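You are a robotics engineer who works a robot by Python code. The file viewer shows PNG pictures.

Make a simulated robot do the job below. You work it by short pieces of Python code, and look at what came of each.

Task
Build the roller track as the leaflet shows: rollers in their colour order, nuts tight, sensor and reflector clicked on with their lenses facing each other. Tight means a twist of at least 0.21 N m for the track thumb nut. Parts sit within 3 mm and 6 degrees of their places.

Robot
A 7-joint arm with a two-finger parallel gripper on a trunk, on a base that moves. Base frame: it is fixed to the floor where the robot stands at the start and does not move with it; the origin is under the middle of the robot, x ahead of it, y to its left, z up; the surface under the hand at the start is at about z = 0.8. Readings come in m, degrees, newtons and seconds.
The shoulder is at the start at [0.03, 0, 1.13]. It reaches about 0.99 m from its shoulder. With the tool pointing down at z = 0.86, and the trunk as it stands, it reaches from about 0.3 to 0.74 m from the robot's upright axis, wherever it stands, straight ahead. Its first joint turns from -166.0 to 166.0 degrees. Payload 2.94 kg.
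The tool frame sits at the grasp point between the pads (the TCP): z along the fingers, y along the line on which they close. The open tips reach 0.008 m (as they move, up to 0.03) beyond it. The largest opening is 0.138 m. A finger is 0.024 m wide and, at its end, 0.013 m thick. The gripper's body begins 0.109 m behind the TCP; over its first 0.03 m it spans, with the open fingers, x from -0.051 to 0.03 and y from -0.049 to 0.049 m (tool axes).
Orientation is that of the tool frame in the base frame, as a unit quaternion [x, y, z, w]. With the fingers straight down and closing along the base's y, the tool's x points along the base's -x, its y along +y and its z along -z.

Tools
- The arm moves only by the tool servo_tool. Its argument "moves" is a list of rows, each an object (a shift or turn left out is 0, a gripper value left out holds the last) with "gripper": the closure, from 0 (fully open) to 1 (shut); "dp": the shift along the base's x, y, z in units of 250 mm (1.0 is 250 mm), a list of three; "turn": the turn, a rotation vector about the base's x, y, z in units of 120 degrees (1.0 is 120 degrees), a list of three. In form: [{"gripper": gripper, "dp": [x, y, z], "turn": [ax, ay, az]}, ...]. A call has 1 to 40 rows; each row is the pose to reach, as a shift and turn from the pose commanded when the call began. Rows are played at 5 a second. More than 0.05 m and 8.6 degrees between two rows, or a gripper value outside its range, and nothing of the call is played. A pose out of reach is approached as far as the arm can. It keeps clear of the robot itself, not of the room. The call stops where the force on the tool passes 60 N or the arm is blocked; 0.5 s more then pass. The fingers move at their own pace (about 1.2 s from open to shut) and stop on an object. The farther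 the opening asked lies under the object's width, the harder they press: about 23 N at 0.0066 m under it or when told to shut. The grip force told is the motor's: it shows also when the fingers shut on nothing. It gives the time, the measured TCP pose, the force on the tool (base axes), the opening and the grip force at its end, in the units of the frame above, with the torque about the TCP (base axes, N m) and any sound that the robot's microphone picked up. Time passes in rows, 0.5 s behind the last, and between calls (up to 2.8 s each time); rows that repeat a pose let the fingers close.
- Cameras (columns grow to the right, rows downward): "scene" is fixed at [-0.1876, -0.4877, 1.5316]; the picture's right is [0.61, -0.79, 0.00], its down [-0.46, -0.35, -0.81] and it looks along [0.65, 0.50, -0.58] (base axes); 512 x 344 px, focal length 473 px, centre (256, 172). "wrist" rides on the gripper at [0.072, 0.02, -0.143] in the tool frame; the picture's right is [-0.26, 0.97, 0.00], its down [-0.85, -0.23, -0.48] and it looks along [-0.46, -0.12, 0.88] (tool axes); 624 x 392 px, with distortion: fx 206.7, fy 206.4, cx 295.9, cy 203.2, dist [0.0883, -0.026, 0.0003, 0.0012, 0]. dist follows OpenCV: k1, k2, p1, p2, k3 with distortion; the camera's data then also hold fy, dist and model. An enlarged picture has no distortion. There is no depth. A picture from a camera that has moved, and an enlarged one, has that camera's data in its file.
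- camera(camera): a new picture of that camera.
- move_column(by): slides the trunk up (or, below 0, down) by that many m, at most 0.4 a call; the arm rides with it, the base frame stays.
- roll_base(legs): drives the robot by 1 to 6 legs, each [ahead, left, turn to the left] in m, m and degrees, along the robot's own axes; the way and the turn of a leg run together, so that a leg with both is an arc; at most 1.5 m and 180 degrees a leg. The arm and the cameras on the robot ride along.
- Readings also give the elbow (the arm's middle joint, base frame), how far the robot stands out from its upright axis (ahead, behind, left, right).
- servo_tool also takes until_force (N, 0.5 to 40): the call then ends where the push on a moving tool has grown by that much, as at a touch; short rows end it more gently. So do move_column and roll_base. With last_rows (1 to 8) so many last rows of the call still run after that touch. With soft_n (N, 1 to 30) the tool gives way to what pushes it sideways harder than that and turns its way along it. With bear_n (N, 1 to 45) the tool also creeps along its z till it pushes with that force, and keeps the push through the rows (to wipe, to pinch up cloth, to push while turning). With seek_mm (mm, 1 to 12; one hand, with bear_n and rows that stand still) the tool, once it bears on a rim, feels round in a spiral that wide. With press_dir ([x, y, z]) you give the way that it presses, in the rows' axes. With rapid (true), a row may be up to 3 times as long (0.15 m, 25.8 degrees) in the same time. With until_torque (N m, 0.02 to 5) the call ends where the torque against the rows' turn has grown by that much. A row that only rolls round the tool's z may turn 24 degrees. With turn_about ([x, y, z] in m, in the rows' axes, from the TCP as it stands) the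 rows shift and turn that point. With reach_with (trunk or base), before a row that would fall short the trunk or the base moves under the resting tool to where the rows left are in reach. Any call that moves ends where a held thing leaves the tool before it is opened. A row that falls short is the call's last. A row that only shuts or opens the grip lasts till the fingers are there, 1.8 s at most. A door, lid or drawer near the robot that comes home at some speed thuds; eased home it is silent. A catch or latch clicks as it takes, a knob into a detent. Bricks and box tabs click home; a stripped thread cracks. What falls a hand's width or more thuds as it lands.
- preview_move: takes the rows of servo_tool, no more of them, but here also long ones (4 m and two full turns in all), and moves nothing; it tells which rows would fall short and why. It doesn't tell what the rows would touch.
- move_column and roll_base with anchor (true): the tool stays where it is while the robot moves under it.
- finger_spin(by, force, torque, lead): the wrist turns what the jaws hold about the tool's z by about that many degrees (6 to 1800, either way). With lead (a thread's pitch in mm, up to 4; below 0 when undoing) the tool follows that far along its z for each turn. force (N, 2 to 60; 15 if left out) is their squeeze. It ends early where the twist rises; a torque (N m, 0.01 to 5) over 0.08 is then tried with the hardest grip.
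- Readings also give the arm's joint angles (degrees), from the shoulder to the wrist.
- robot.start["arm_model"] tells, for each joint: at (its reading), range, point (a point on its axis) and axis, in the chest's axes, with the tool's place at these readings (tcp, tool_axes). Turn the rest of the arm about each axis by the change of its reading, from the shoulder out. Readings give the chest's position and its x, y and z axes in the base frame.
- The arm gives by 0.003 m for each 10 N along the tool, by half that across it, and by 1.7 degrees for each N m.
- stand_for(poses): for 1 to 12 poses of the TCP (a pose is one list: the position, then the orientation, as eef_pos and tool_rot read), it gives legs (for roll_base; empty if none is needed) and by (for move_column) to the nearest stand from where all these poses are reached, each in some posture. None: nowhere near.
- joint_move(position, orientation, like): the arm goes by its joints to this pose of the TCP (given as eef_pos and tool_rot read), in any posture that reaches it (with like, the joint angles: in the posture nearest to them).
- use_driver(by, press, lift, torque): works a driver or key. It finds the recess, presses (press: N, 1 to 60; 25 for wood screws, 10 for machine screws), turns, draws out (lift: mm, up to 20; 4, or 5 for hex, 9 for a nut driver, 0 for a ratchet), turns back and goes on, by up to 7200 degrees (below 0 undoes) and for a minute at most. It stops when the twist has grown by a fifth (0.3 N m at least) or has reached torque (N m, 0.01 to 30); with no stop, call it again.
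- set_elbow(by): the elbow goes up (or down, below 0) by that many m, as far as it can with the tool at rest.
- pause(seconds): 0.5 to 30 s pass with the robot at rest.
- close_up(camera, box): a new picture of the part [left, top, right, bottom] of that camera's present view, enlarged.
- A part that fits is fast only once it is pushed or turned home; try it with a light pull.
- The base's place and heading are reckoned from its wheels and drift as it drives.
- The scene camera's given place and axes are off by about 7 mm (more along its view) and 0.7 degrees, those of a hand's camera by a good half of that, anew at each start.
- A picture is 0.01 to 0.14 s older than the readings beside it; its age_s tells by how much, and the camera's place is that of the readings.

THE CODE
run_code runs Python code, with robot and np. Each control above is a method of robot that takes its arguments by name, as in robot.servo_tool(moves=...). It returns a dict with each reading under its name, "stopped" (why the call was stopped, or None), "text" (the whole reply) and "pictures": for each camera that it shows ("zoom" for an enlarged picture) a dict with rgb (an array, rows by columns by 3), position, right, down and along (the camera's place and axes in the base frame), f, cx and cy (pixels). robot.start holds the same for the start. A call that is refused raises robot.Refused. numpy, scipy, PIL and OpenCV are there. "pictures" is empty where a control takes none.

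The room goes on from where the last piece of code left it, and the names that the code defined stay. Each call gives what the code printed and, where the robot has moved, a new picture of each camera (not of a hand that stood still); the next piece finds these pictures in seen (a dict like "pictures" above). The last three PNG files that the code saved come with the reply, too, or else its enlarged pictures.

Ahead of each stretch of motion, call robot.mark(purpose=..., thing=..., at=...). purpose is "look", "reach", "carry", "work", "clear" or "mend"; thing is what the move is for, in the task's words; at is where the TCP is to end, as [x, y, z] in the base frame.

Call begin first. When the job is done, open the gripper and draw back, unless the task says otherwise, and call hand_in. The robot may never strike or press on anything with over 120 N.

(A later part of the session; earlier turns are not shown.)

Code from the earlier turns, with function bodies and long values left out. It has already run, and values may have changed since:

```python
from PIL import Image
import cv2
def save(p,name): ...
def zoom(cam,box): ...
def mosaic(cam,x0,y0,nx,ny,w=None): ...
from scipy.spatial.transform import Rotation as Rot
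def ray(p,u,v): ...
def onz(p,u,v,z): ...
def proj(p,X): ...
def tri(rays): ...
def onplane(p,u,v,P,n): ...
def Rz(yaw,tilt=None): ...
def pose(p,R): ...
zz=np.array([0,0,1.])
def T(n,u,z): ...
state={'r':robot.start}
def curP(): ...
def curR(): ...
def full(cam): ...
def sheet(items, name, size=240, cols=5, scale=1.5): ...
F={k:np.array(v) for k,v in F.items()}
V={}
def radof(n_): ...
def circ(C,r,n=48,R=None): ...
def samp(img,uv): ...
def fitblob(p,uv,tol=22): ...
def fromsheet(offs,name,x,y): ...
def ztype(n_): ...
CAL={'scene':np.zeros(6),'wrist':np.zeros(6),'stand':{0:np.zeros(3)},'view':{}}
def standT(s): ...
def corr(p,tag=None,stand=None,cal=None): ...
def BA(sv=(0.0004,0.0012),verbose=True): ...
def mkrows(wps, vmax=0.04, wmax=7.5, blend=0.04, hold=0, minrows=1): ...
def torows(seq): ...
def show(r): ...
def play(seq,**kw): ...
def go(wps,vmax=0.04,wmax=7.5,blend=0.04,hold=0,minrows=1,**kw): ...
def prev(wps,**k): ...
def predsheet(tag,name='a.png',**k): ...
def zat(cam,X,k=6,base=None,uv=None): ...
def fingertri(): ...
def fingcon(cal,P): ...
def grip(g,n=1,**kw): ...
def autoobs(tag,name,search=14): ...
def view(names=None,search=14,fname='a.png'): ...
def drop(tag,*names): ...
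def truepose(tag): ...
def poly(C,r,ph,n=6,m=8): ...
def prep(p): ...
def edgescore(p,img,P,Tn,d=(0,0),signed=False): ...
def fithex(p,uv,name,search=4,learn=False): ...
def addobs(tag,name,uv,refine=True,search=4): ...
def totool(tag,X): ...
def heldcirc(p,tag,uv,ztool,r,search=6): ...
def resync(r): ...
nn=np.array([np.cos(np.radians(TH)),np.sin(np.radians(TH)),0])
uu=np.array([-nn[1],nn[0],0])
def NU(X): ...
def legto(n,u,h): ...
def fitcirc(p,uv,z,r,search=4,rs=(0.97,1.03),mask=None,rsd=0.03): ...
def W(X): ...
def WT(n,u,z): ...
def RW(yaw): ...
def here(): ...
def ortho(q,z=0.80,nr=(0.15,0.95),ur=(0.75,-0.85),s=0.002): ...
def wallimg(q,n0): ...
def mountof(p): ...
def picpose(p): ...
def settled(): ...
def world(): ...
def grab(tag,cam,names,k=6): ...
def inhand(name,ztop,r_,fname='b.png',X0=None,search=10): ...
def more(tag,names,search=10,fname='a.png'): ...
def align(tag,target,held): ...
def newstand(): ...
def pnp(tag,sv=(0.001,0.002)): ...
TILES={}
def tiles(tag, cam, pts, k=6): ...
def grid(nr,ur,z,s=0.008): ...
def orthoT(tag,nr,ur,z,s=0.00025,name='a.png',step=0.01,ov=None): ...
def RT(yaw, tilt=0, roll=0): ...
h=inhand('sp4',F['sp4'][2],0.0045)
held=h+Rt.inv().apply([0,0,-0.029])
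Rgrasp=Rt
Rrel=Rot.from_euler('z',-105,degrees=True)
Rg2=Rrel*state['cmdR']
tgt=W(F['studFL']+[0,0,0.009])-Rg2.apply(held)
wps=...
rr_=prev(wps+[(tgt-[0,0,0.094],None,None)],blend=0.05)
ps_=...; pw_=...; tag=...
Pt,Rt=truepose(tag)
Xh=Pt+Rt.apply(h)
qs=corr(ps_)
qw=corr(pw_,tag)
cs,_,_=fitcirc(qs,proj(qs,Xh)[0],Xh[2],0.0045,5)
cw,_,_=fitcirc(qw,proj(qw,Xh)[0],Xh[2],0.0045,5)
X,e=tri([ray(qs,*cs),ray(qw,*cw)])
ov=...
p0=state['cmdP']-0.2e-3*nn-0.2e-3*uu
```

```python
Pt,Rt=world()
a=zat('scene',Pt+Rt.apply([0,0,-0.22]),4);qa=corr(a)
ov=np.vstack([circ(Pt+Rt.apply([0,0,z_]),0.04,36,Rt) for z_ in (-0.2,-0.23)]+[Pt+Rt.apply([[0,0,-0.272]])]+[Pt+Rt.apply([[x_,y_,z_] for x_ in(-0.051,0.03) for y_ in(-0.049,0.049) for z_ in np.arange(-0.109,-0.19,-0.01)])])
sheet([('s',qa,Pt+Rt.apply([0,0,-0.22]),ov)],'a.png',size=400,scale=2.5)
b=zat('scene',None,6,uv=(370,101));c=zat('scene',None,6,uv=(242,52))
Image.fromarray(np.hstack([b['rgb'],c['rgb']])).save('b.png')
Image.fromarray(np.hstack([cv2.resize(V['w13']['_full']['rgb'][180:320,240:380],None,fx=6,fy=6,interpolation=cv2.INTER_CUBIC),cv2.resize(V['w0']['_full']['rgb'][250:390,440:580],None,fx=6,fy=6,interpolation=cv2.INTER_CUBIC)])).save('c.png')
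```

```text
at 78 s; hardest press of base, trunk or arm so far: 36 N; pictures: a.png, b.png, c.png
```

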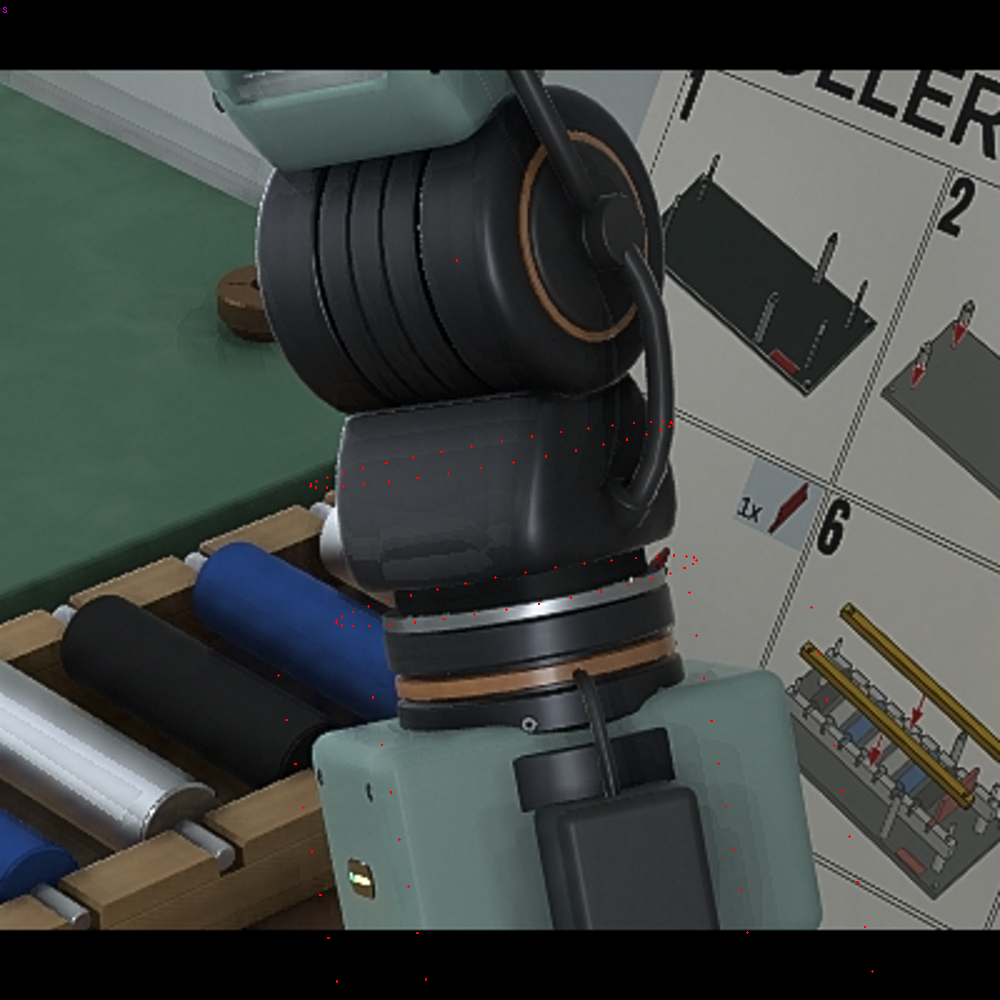

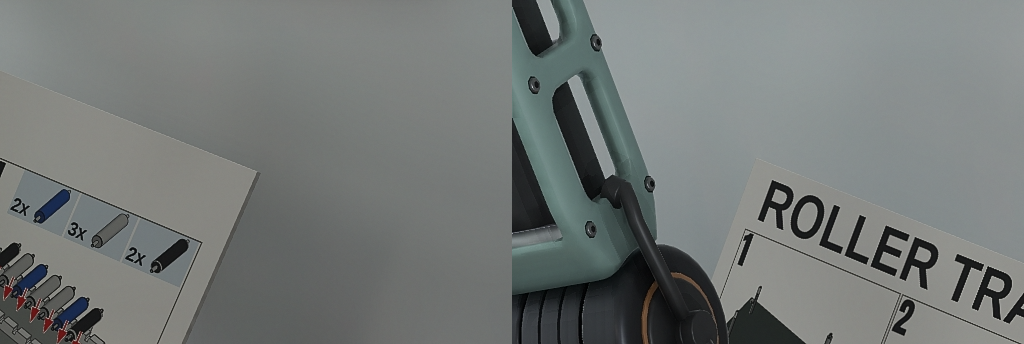

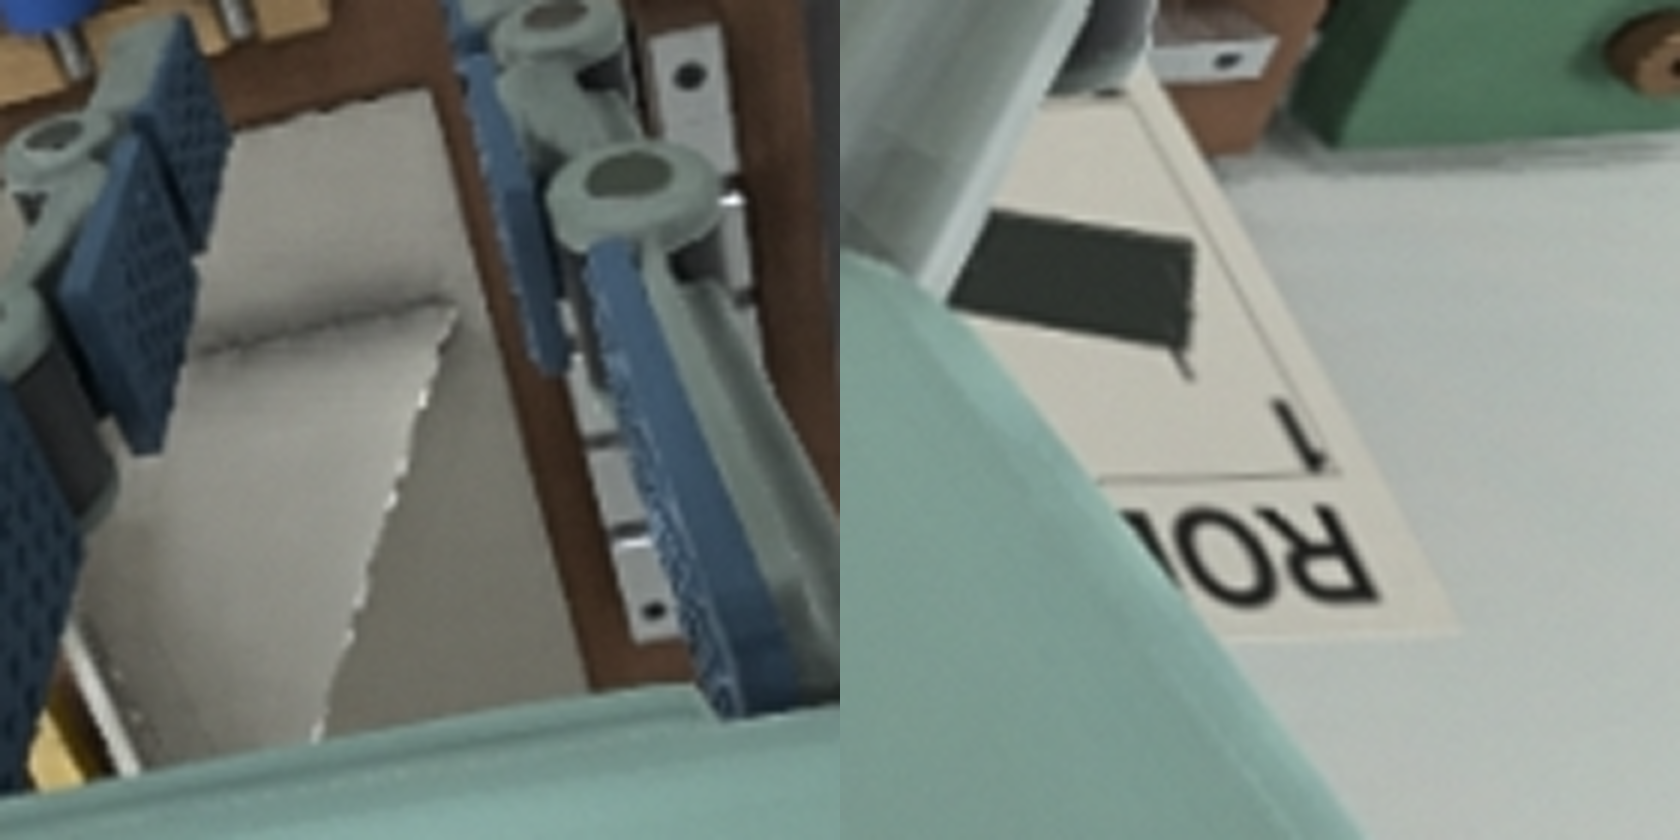

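```python
X,e=tri([ray(corr(c),756-512,157),ray(corr(V['w0']['_full'],'w0'),440+(1463-840)/6,250+633/6)]);print('TL',NU(X),e)
TL=NU(X)
print('TR',NU(onplane(corr(b),258,171,T(0,TL[1]-0.42,0),uu)))
def railinfo(k):
    L,R_=F['rh%sL'%k],F['rh%sR'%k];C=(L+R_)/2;d=NU(L-R_);return C,-np.degrees(np.arctan2(d[0],d[1]))
CB,aB=railinfo('B');CA,aA=railinfo('A');print(NU(CB),aB,NU(CA),aA)
Rg=RW(-90+aB);G=W(CB*[1,1,0]+[0,0,0.8345])
p0=state['cmdP'];zt=state['cmdR'].apply([0,0,1])
wps=[(p0+[0,0,0.07]-0.02*zt,None,0.73),(WT(0.50,0.22,1.08),RT(-100,10),0.72),(WT(0.64,0.32,1.125),Rg,0.72),(G*[1,1,0]+[0,0,1.125],Rg,0.72),(G+[0,0,0.075],Rg,0.72)]
rr_=prev(wps+[(G,Rg,0.73)],blend=0.04)
```

```text
TL [0.6907 0.4044 1.0658] [np.float64(0.0003220105414593171), np.float64(0.00032201054145910446)]
TR [ 0.6909 -0.0156  1.0673]
[0.7673 0.3788 0.8251] 0.8108453979234339 [0.8114 0.2083 0.8251] -0.12794188471704301
24 rows: every row is in reach
at 78 s; hardest press of base, trunk or arm so far: 36 N; pictures: scene, wrist
```

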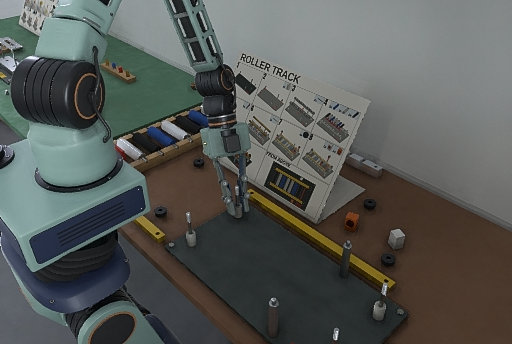

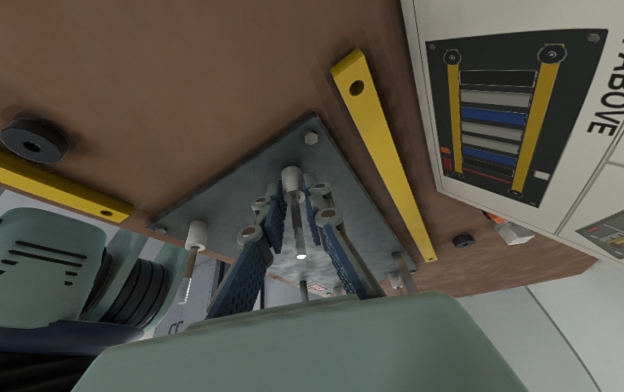

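```python
robot.mark(purpose='clear',thing='spacer 4',at=list(p0+[0,0,0.07]))
r=grip(0.75)
G=W(CB*[1,1,0]+[0,0,0.836])
robot.mark(purpose='reach',thing='notched rail 1',at=list(G))
wps=[(p0+[0,0,0.10]-0.015*zt,None,0.73),(WT(0.50,0.22,1.085),RT(-100,10),0.72),(WT(0.64,0.32,1.13),Rg,0.72),(G*[1,1,0]+[0,0,1.13],Rg,0.72),(G+[0,0,0.10],Rg,0.72)]
r=go(wps,blend=0.04)
tag=view(['rhAL','rhBR','rhBL','rhAR','nut2'],search=12)
```

```text
t 79.1 P [0.4508 0.0639 0.8506] err mm [ 1.  -0.2 -0.4] deg [-0.2  -0.01 -0.05] F [-0.3, 0.1, 0.0] M [0.02, 0.0, 0.0] gap 0.0349 gf 0.0 J [-30.0, 46.2, -26.6, 131.2, -6.5, 18.3, 125.8] stopped None
    mean force: [-0.37, 0.38, 0.27] | joints allow a turn about the tool's z of: [110.0, -350.0] | hardest press of base, trunk or arm so far: 36 N | stops so far: 1
t 83.9 P [0.8189 0.2538 0.9355] err mm [-0.9 -1.9 -0.5] deg [-0.08  0.09 -0.17] F [0.7, -0.7, 0.5] M [0.03, -0.04, 0.0] gap 0.0389 gf 0.0 J [-22.4, 63.1, -16.9, 54.8, 16.6, 64.3, 97.1] stopped None
    joints allow a turn about the tool's z of: [90.0, -300.0] | hardest press of base, trunk or arm so far: 36 N | stops so far: 1
w16 ['rhAL 4.64', 'rhBR 4.72', 'rhAR 4.71', 'nut2 4.26']
at 84 s; hardest press of base, trunk or arm so far: 36 N; pictures: scene, wrist, a.png
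```

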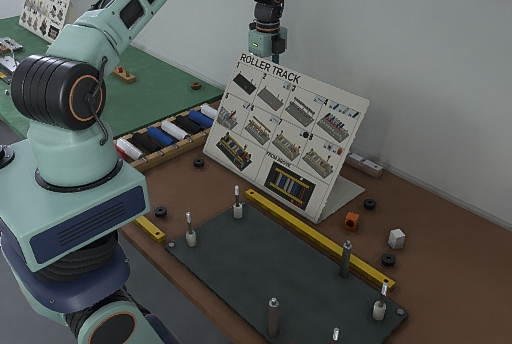

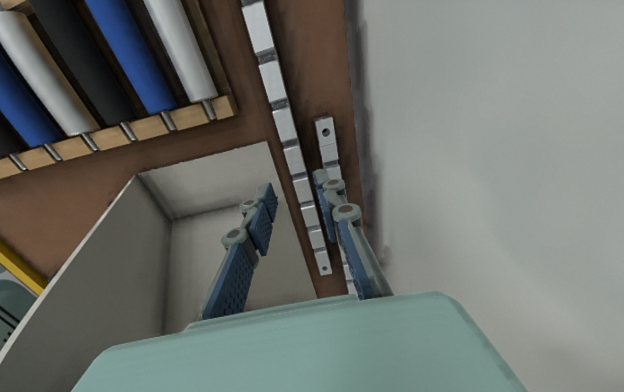

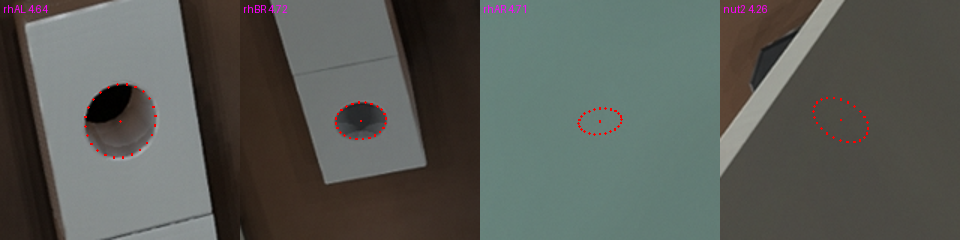

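```python
drop('w16','rhAR','nut2');P=BA(sv=(0.0007,0.0012),verbose=False)
CB,aB=railinfo('B');CA,aA=railinfo('A');print(NU(CB),aB,NU(CA),aA,np.linalg.norm(F['rhBL']-F['rhBR']),np.linalg.norm(F['rhAL']-F['rhAR']),state['r']['elbow'])
print(NU(truepose('w16')[0]),CAL['view']['w16'][3:]*1e3)
tiles('w16','wrist',grid((0.755,0.78),(0.17,0.53),0.825))
eB=(F['rhBL']-F['rhBR']);eB/=np.linalg.norm(eB);fB=np.cross(eB,zz)
ov=[CB+eB*(s_+t_)+fB*w_ for s_ in np.arange(-3.5,4)*0.044 for t_ in (-0.005,0.005) for w_ in (-0.01,0.01)]
_=orthoT('w16',(0.74,0.83),(0.16,0.54),CB[2],s=0.0002,ov=ov)
```

```text
[0.7673 0.3789 0.825 ] 0.8115486982910008 [0.8114 0.2084 0.825 ] -0.11395605531089106 0.38907815568847803 0.3896694002534756 [0.4895, 0.2539, 1.3317]
[0.7674 0.3775 0.9355] [ 0.1674 -0.0453  0.5281]
at 84 s; hardest press of base, trunk or arm so far: 36 N; pictures: a.png
```

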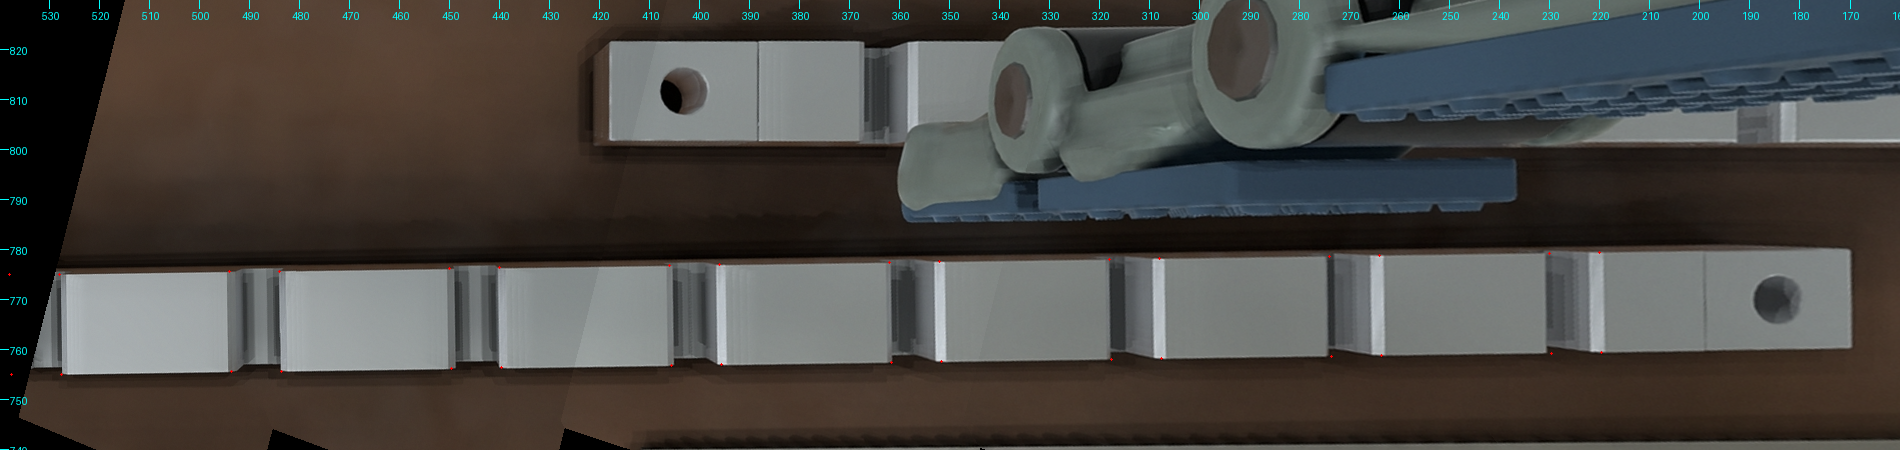

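```python
def gg(gap): return 1-gap/0.138
Rg=RW(-90+aB);G=W(CB*[1,1,0]+[0,0,0.836])+0.0007*uu
r=go([(G+[0,0,0.04],Rg,gg(0.031)),(G,Rg,gg(0.031))],vmax=0.022,until_force=None) if False else go([(G+[0,0,0.04],Rg,gg(0.031)),(G,Rg,gg(0.031))],vmax=0.022)
r=grip(1.0)
tag=view(['rhAL'],search=12);pnp(tag)
print(NU(truepose(tag)[0]))
tiles(tag,'wrist',grid((0.755,0.78),(0.22,0.49),0.825))
Pt,Rt=truepose(tag)
ov=[CB+eB*(s_+t_)+fB*w_ for s_ in np.arange(-3.5,4)*0.044 for t_ in (-0.005,0.005) for w_ in (-0.01,0.01)]
_=orthoT(tag,(0.74,0.83),(0.18,0.52),CB[2],s=0.0002,ov=ov,name='b.png')
```

```text
t 85.7 P [0.8203 0.2585 0.836 ] err mm [0.4 1.9 0. ] deg [-0.08  0.09 -0.18] F [1.1, -0.2, 0.3] M [0.0, 0.04, -0.02] gap 0.0309 gf 0.0 J [-21.8, 73.2, -15.6, 51.6, 17.7, 57.3, 97.2] stopped None
    joints allow a turn about the tool's z of: [80.0, -300.0] | hardest press of base, trunk or arm so far: 36 N | stops so far: 1
t 86.5 P [0.8209 0.2575 0.8359] err mm [ 1.   0.9 -0.1] deg [-0.08  0.09 -0.18] F [-1.3, 0.1, 0.6] M [0.05, -0.05, -0.01] gap 0.0199 gf 23.4 J [-21.8, 73.0, -15.6, 51.8, 17.7, 57.3, 97.2] stopped None
    mean force: [-0.36, 0.01, 0.09] | joints allow a turn about the tool's z of: [80.0, -300.0] | hardest press of base, trunk or arm so far: 36 N | stops so far: 1
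w17 ['rhAL 4.71']
pnp {'rhAL': 0.1}
[0.7674 0.3805 0.836 ]
at 87 s; hardest press of base, trunk or arm so far: 36 N; pictures: scene, wrist, a.png, b.png
```

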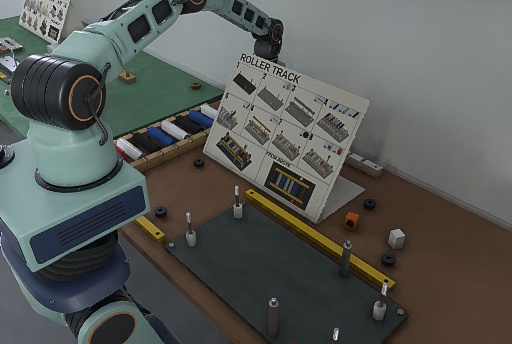

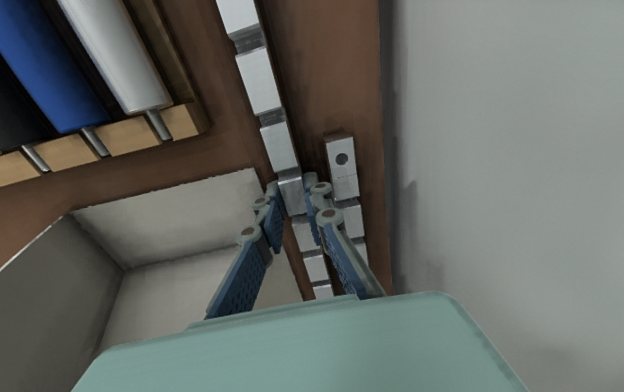

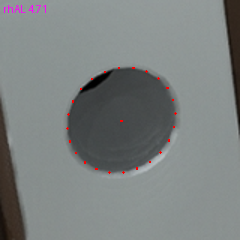

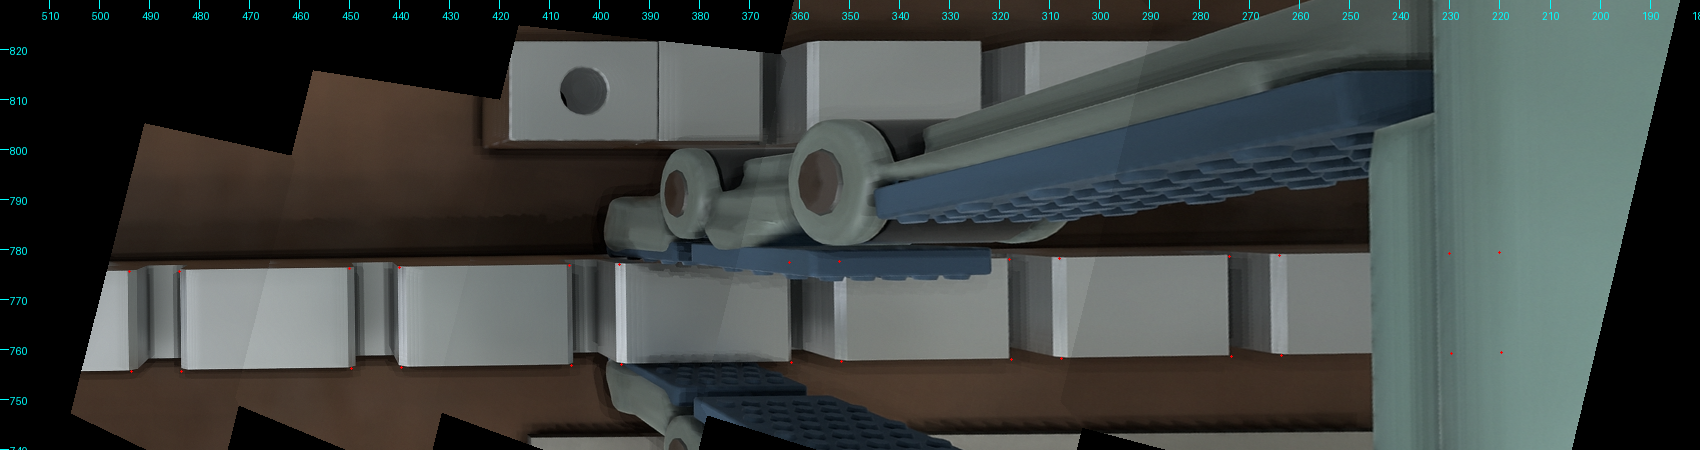

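```python
hL=totool(tag,F['rhBL']);hR=totool(tag,F['rhBR']);print(hL*1e3,hR*1e3)
hC=(hL+hR)/2
SF=(F['studFL']+F['studFR'])/2;dS=NU(F['studFL']-F['studFR']);aS=-np.degrees(np.arctan2(dS[0],dS[1]));print(aS)
Rg=RW(-90+aS+0.15)
tgt=W(SF+[0,0,0.010+0.0255])-Rg.apply(hC)
robot.mark(purpose='carry',thing='notched rail 1',at=list(tgt-[0,0,0.066]))
p0=state['cmdP']
wps=[(p0*[1,1,0]+[0,0,1.14],None,None),(WT(0.60,0.27,1.14),Rg,None),(tgt+[0,0,0.06],Rg,None),(tgt,Rg,None)]
rr_=prev(wps,vmax=0.035,blend=0.04)
if 'every row' in rr_['text']:
    r=go(wps,vmax=0.035,blend=0.04)
    for k in ('rhBL','rhBR'): F[k+'0']=F[k].copy()
    tag=view(['boltNR','boltFR','studNR','postF','postN','nut3','yh2','boltNL','nut4'],search=12)
    Pt,Rt=world()
    pl=zat('scene',F['studFL']+[0,0,0.02],6);pr=zat('scene',F['studFR']+[0,0,0.02],6)
    def ovr(S,h_): return np.vstack([circ(Pt+Rt.apply(h_),0.0047,20),circ(S,0.003,16)])
    sheet([('L',corr(pl),F['studFL']+[0,0,0.02],ovr(F['studFL'],hL)),('R',corr(pr),F['studFR']+[0,0,0.02],ovr(F['studFR'],hR))],'b.png',size=340,scale=2.5)
```

```text
[193.0227  -0.182   10.3865] [-196.0529   -0.0923   11.7872]
0.12284214385812003
30 rows: every row is in reach
t 92.9 P [ 0.4175 -0.1304  0.9426] err mm [-0.6  0.8  0.7] deg [-0.24  0.1   0.27] F [0.3, -0.5, -5.8] M [0.03, 0.0, 0.01] gap 0.0199 gf 23.0 J [18.9, 30.4, -27.1, 122.6, 25.3, 32.2, 25.7] stopped None
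    joints allow a turn about the tool's z of: [180.0, -280.0] | hardest press of base, trunk or arm so far: 36 N | stops so far: 1
w18 ['boltNR 6.00', 'boltFR 6.00', 'studNR 2.97', 'postF 3.08', 'postN 2.95', 'nut3 4.29', 'yh2 4.71', 'nut4 4.29']
at 93 s; hardest press of base, trunk or arm so far: 36 N; pictures: scene, wrist, a.png, b.png
```

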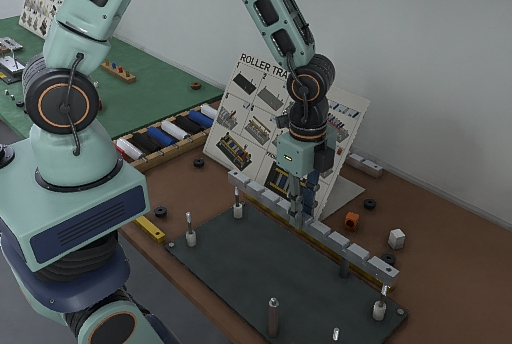

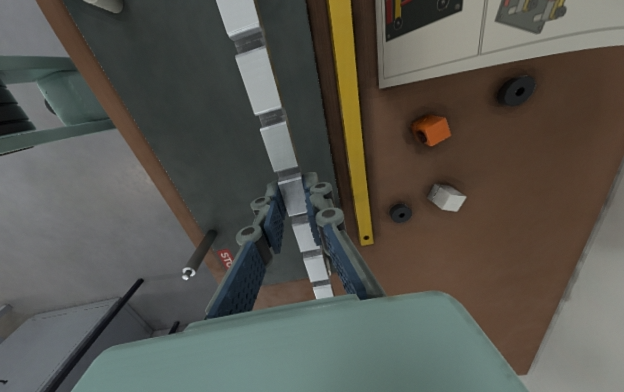

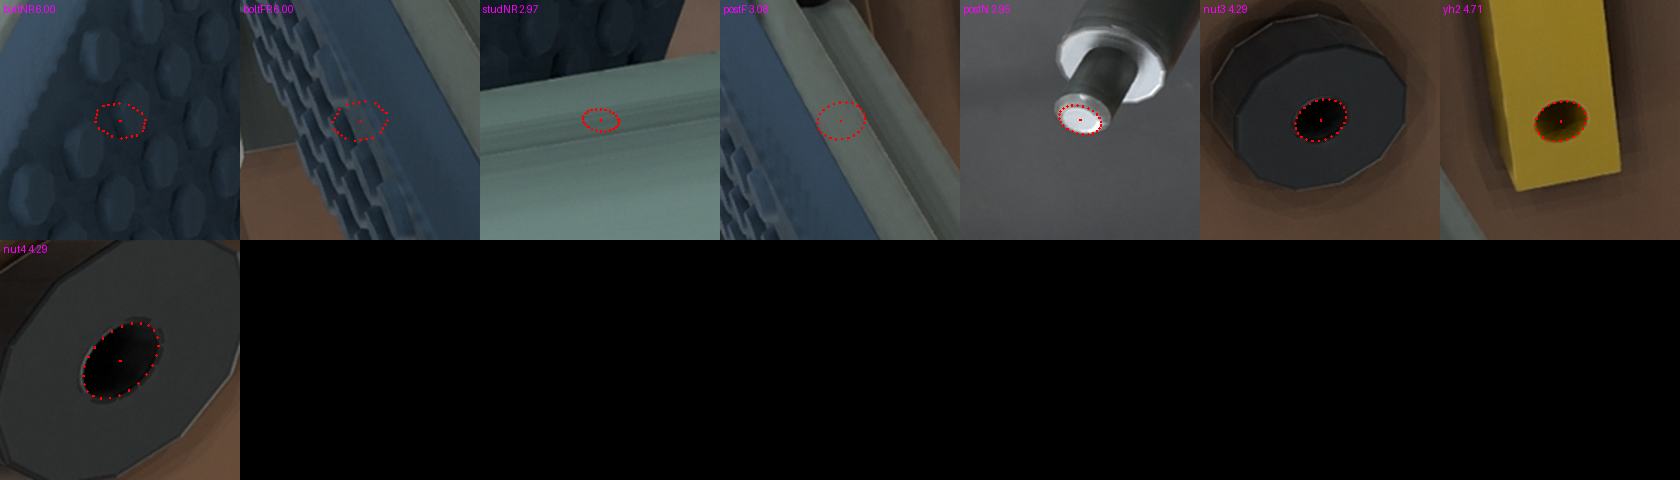

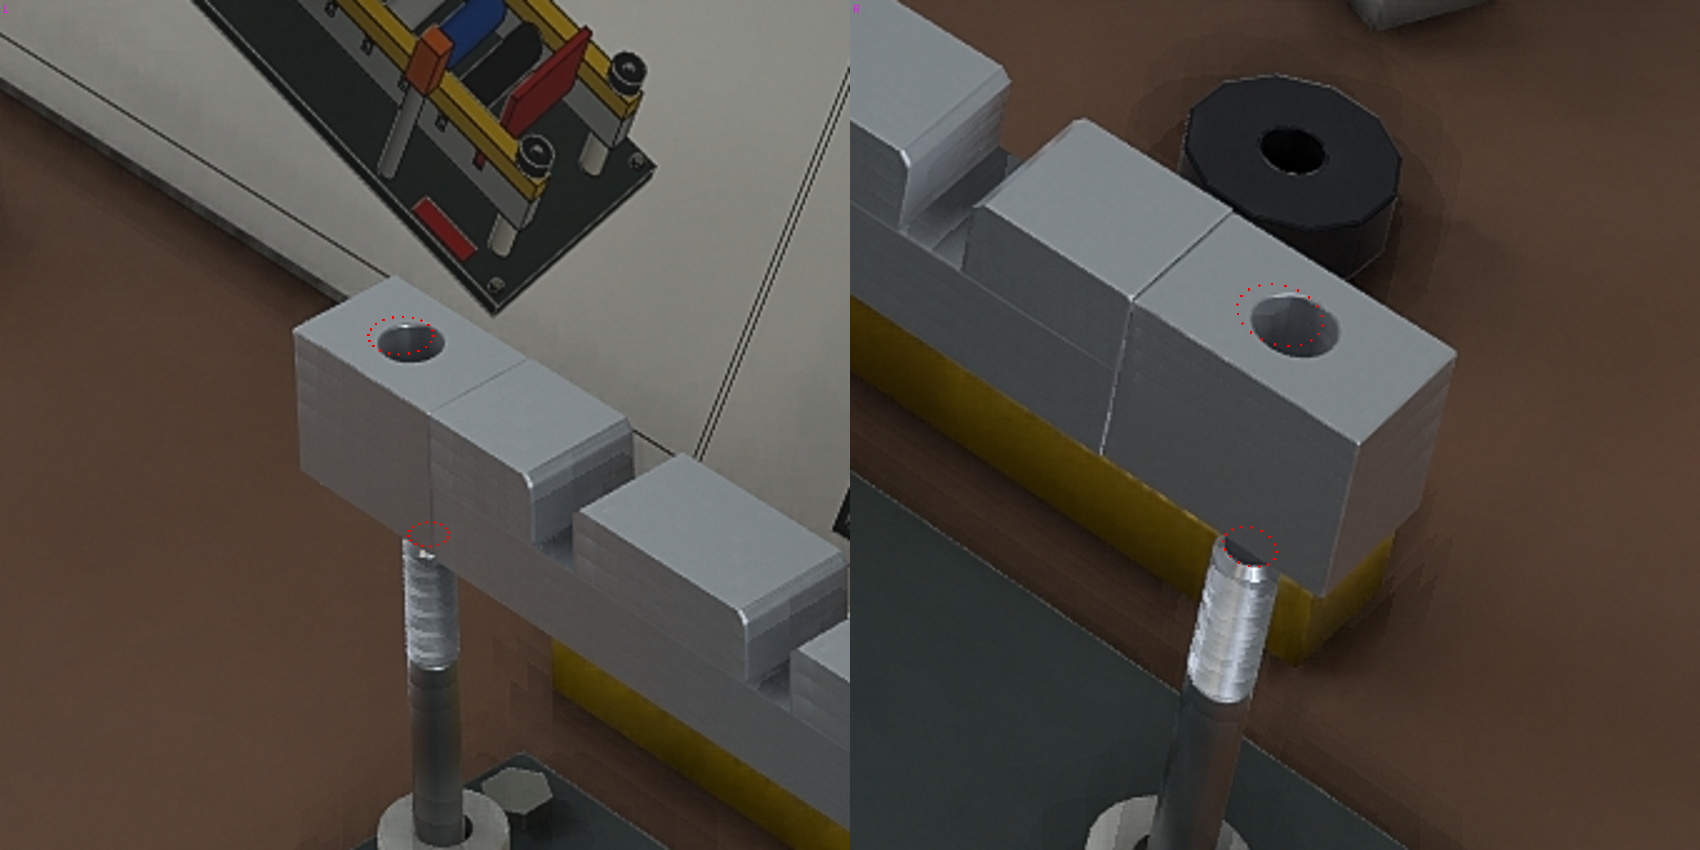

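```python
drop(tag,'boltNR','boltFR','studNR','postF');pnp(tag)
def slipcheck(tag0,idx,name='c.png'):
    ims=[]
    for i in idx:
        p0_=TILES[tag0][i];b=full('wrist')
        # same camera-frame window as the stored tile
        h_,w_=p0_['rgb'].shape[:2];dv=np.array([(w_/2-p0_['cx'])/p0_['f'],(h_/2-p0_['cy'])/p0_['f'],1.])
        uv=proj(b,b['position']+dv[0]*b['right']+dv[1]*b['down']+b['along'])[0];p1=zat('wrist',None,6,b,uv=uv)
        s=p1['f']/p0_['f'];M=np.array([[s,0,p1['cx']-s*p0_['cx']],[0,s,p1['cy']-s*p0_['cy']]])
        w1=cv2.warpAffine(p1['rgb'],M,(w_,h_),flags=cv2.INTER_CUBIC|cv2.WARP_INVERSE_MAP)
        g0=cv2.cvtColor(p0_['rgb'],cv2.COLOR_RGB2GRAY);g1=cv2.cvtColor(w1,cv2.COLOR_RGB2GRAY)
        ims.append(np.dstack([cv2.equalizeHist(g0),cv2.equalizeHist(g1),cv2.equalizeHist(g1)]))
    Image.fromarray(np.hstack(ims)).save(name)
def barfit(tag,hs,targets,pics,r_=0.0047,fname='b.png',search=10):
    Pt,Rt=truepose(tag);out=[];it=[]
    for h_,S,p in zip(hs,targets,pics):
        q=corr(p);X0=Pt+Rt.apply(h_);c,rr,_=fitcirc(q,proj(q,X0)[0],X0[2],r_,search);X=onz(q,*c,X0[2]);o_,dv=ray(q,*c)
        Xn=o_+dv*((X0-o_)@dv)
        print(' hand says',(NU(S-X0)*1e3).round(2),'| scene at that height',(NU(S-X)*1e3).round(2),'| miss',(NU(Xn-X0)*1e3).round(2))
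        out.append((S-X0,S-X,S-Xn));it.append(('',q,X-[0,0,0.015],np.vstack([circ(X,rr,20),circ(S,0.003,16),circ(S*[1,1,0]+[0,0,X[2]],0.0005,4)])))
    sheet(it,fname,size=300,scale=2.2);return out
o=barfit(tag,(hL,hR),(F['studFL'],F['studFR']),(pl,pr))
print(len(TILES['w17']));slipcheck('w17',[0,len(TILES['w17'])-1])
```

```text
pnp {'postN': 0.1, 'nut3': 0.2, 'yh2': 0.2, 'nut4': 0.2}
 hand says [  1.29  -1.15 -35.44] | scene at that height [  1.99  -0.16 -35.44] | miss [-0.18 -0.37 -0.57]
 hand says [ -0.88  -1.92 -35.24] | scene at that height [ -0.59  -0.91 -35.24] | miss [ 0.02 -0.86 -0.35]
5
at 93 s; hardest press of base, trunk or arm so far: 36 N; pictures: b.png, c.png
```

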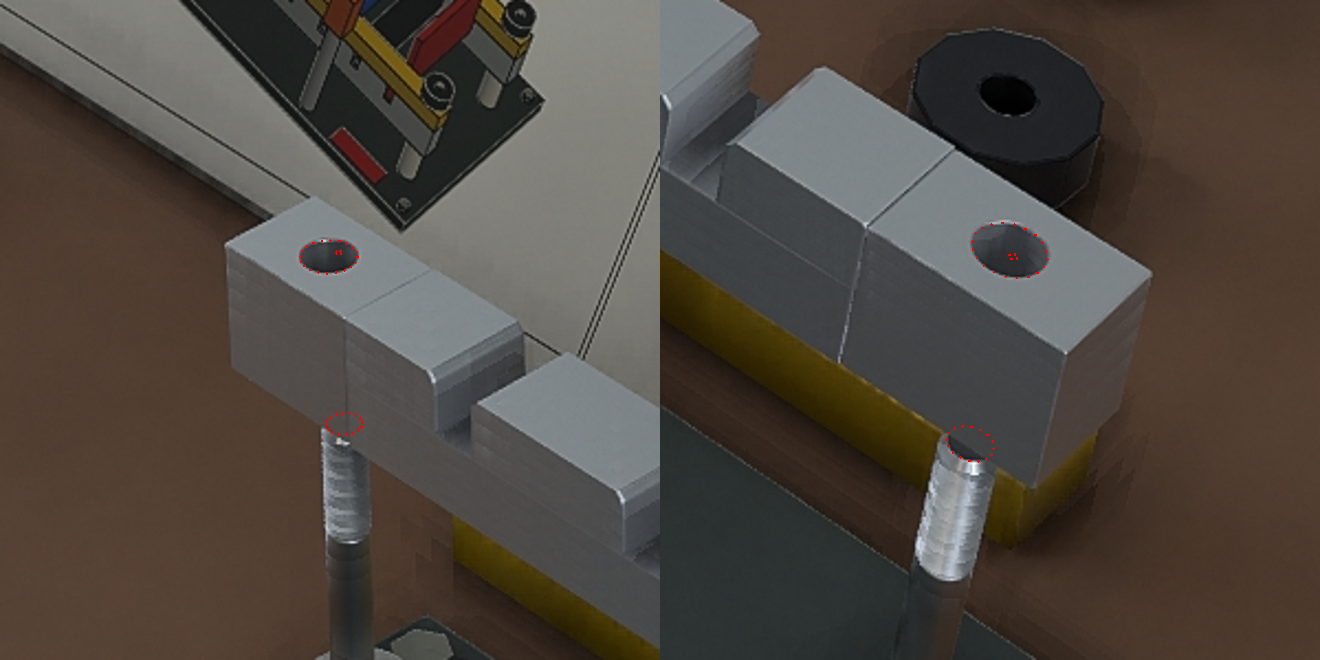

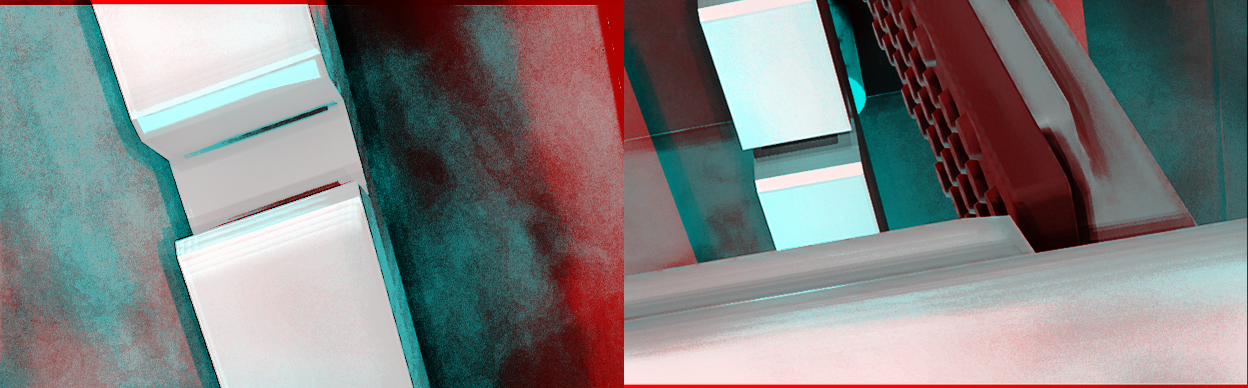

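```python
def nudge(dL,dR,dz=0,L=0.39):
    dL=NU(dL);dR=NU(dR);c=(dL+dR)/2;a=-(dL[0]-dR[0])/L
    print('shift',(c[:2]*1e3).round(2),'turn',np.degrees(a).round(2))
    return state['cmdP']+T(c[0],c[1],dz),Rot.from_euler('z',a)*state['cmdR']
p1,R1=nudge(o[0][2],o[1][2],-0.0065)
r=go([(p1,R1,None)],minrows=3,hold=1)
def barcheck(hs,targets,names,**k):
    tag=view(names,search=8);pnp(tag)
    pics=[zat('scene',S+[0,0,0.02],6) for S in targets]
    return tag,barfit(tag,hs,targets,pics,**k)
tag,o=barcheck((hL,hR),(F['studFL'],F['studFR']),['postN','nut3','yh2','nut4'])
```

```text
shift [ 0.29 -0.92] turn -0.35
t 93.7 P [ 0.4187 -0.1299  0.9361] err mm [0.5 2.3 0.7] deg [-0.07  0.09 -0.02] F [0.4, -0.3, -4.1] M [-0.02, -0.04, 0.01] gap 0.0199 gf 23.1 J [19.4, 31.4, -26.6, 122.3, 26.0, 31.7, 25.7] stopped None
    joints allow a turn about the tool's z of: [180.0, -280.0] | hardest press of base, trunk or arm so far: 36 N | stops so far: 1
w19 ['postN 3.00', 'nut3 4.27', 'yh2 4.69', 'nut4 4.26']
pnp {'postN': 0.2, 'nut3': 0.1, 'yh2': 0.5, 'nut4': 0.1}
 hand says [ -1.67  -0.2  -30.19] | scene at that height [ -1.03   0.79 -30.19] | miss [-0.14 -0.4  -0.55]
 hand says [  0.21  -0.96 -29.21] | scene at that height [  0.41  -0.18 -29.21] | miss [ 0.03 -0.67 -0.26]
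at 94 s; hardest press of base, trunk or arm so far: 36 N; pictures: scene, wrist, a.png, b.png
```

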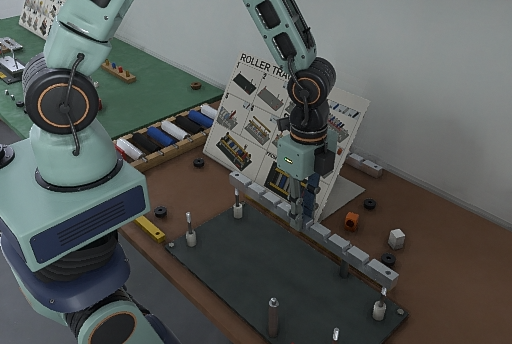

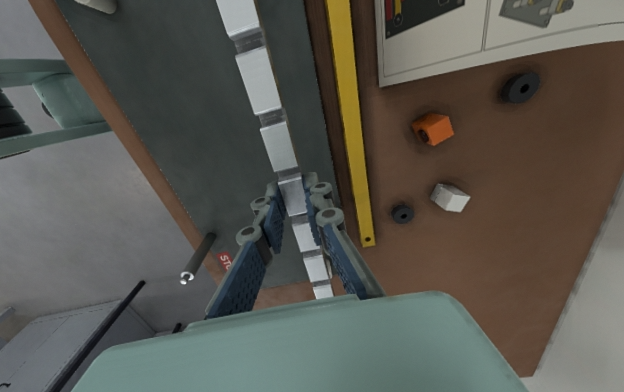

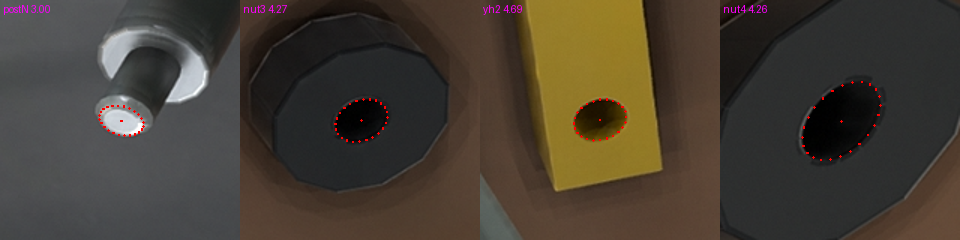

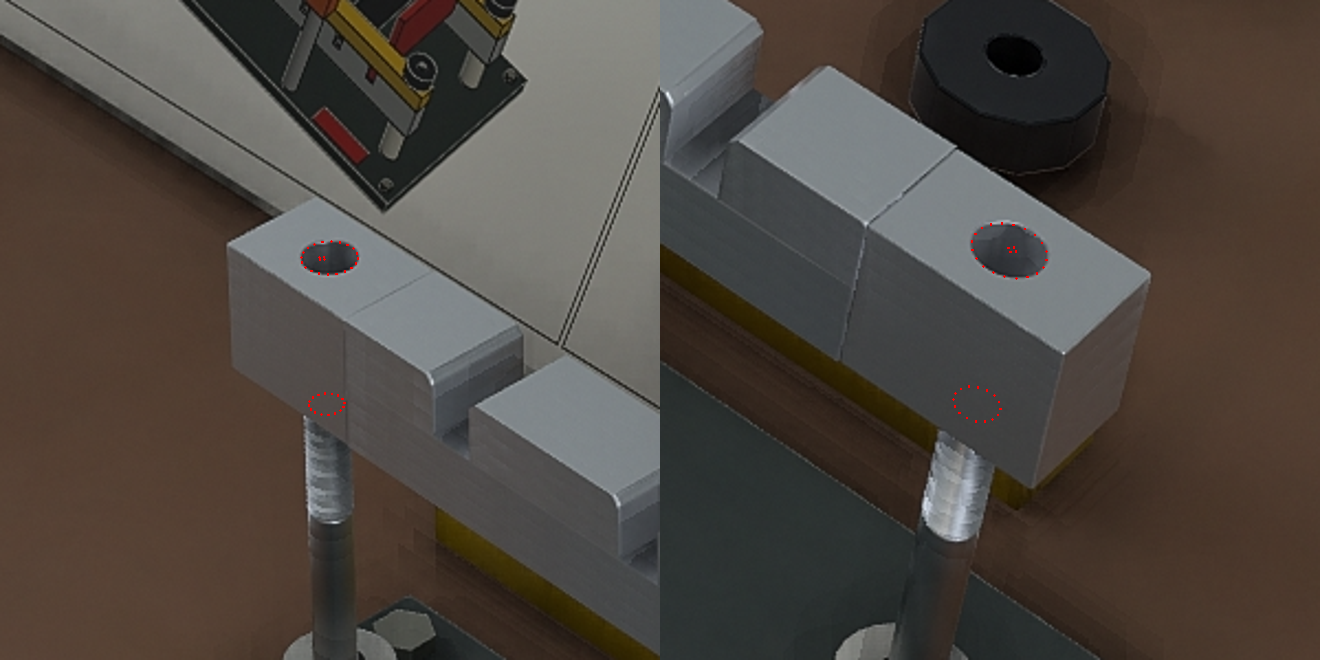

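```python
p1,R1=nudge(o[0][2],o[1][2],0)
seq=[(p1,R1,1.0)]*2+[(p1-[0,0,z],R1,1.0) for z in (0.003,0.006,0.009,0.012,0.016,0.019)]
r=play(seq,until_force=3)
tag,o=barcheck((hL,hR),(F['studFL'],F['studFR']),['postN','nut3','yh2','nut4'])
```

```text
shift [-0.68 -0.05] turn 0.25
t 95.7 P [ 0.4179 -0.1322  0.9165] err mm [ 0.4 -0.1  0.1] deg [-0.06  0.25  0.05] F [-0.3, 0.0, -4.1] M [-0.04, 0.09, -0.17] gap 0.0199 gf 22.5 J [21.3, 33.9, -24.4, 122.3, 27.9, 29.2, 23.6] stopped None
    joints allow a turn about the tool's z of: [180.0, -280.0] | hardest press of base, trunk or arm so far: 36 N | stops so far: 1
w20 ['postN 3.02', 'nut3 4.27', 'yh2 4.68', 'nut4 4.27']
pnp {'postN': 0.1, 'nut3': 0.3, 'yh2': 0.4, 'nut4': 0.1}
 hand says [  0.12   0.32 -10.92] | scene at that height [  0.64   1.44 -10.92] | miss [-0.02 -0.53 -0.57]
 hand says [-0.87 -0.44 -9.9 ] | scene at that height [-0.52  0.33 -9.9 ] | miss [-0.07 -0.64 -0.32]
at 96 s; hardest press of base, trunk or arm so far: 36 N; pictures: scene, wrist, a.png, b.png
```

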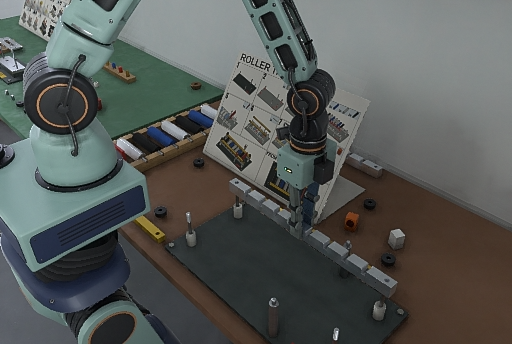

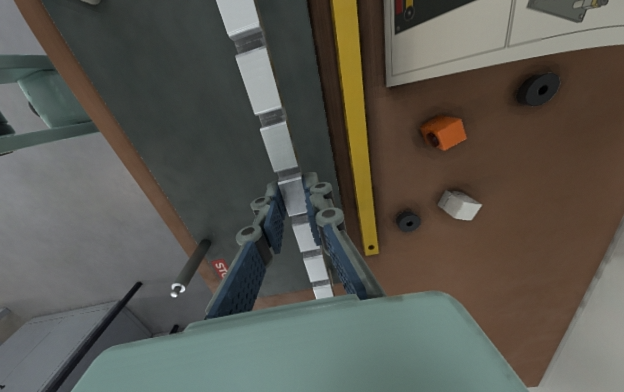

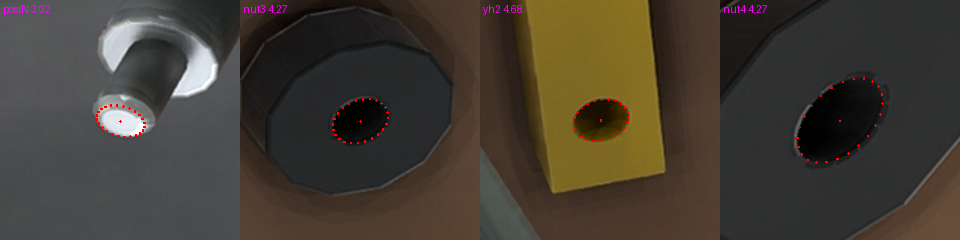

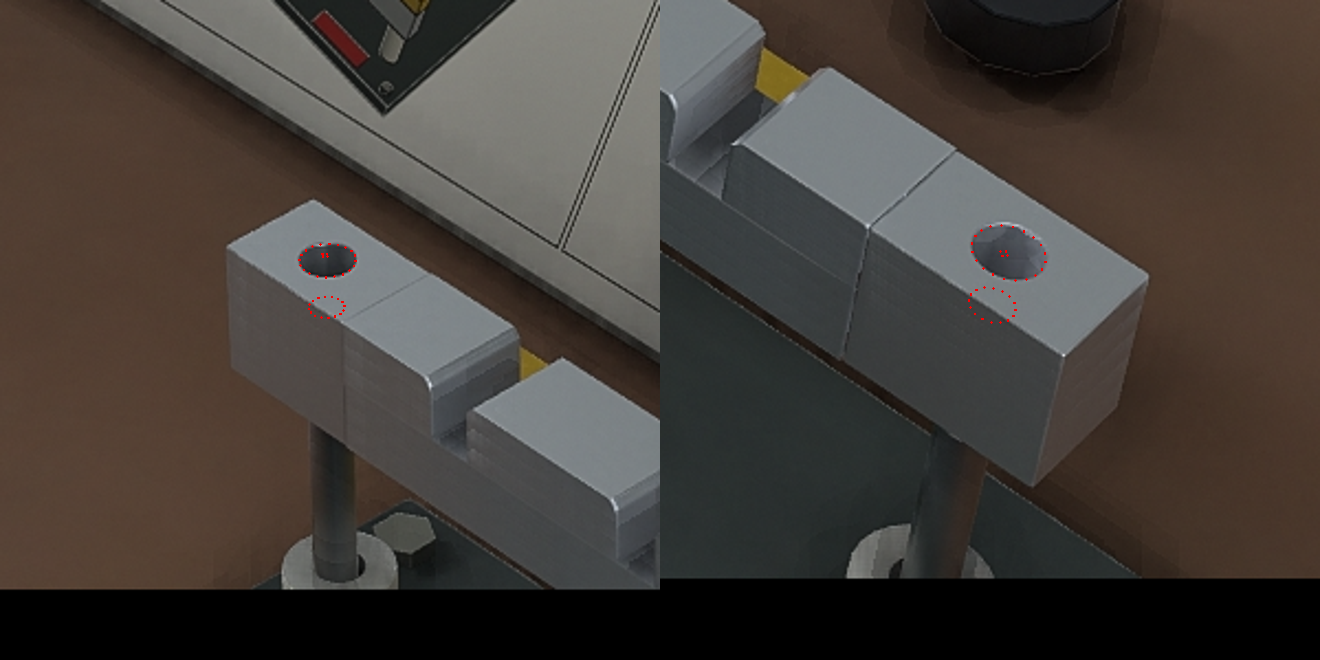

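```python
p1,R1=nudge(o[0][2],o[1][2],0);R1=Rot.from_euler('z',-0.12,degrees=True)*R1
seq=[(p1,R1,1.0)]+[(p1-[0,0,z],R1,1.0) for z in list(np.arange(0.003,0.040,0.004))+[0.041,0.043]]
r=play(seq,until_force=4)
print(here())
pics=[zat('scene',S-[0,0,0.04],6) for S in (F['studFL'],F['studFR'])]
Image.fromarray(np.hstack([p['rgb'] for p in pics])).save('a.png')
```

```text
shift [-0.33  0.53] turn -0.14
t 99.0 P [ 0.4173 -0.1309  0.8755] err mm [0. 0. 0.] deg [-0.06  0.25  0.31] F [-0.5, -0.6, -4.6] M [-0.07, 0.05, -0.17] gap 0.0199 gf 22.7 J [25.1, 39.3, -19.8, 121.7, 31.4, 24.0, 20.4] stopped stopped in row 13: the force on the tool changed by as much as was asked; the commanded pose now lies on the row's line, as far along as the tool got
    joints allow a turn about the tool's z of: [180.0, -280.0] | hardest press of base, trunk or arm so far: 36 N | stops so far: 1 | stopped in row 13: the force on the tool changed by as much as was asked; the commanded pose now lies on the row's line, as far along as the tool got
[ 0.4301 -0.066   0.8755]
at 99 s; hardest press of base, trunk or arm so far: 36 N; pictures: scene, wrist, a.png
```

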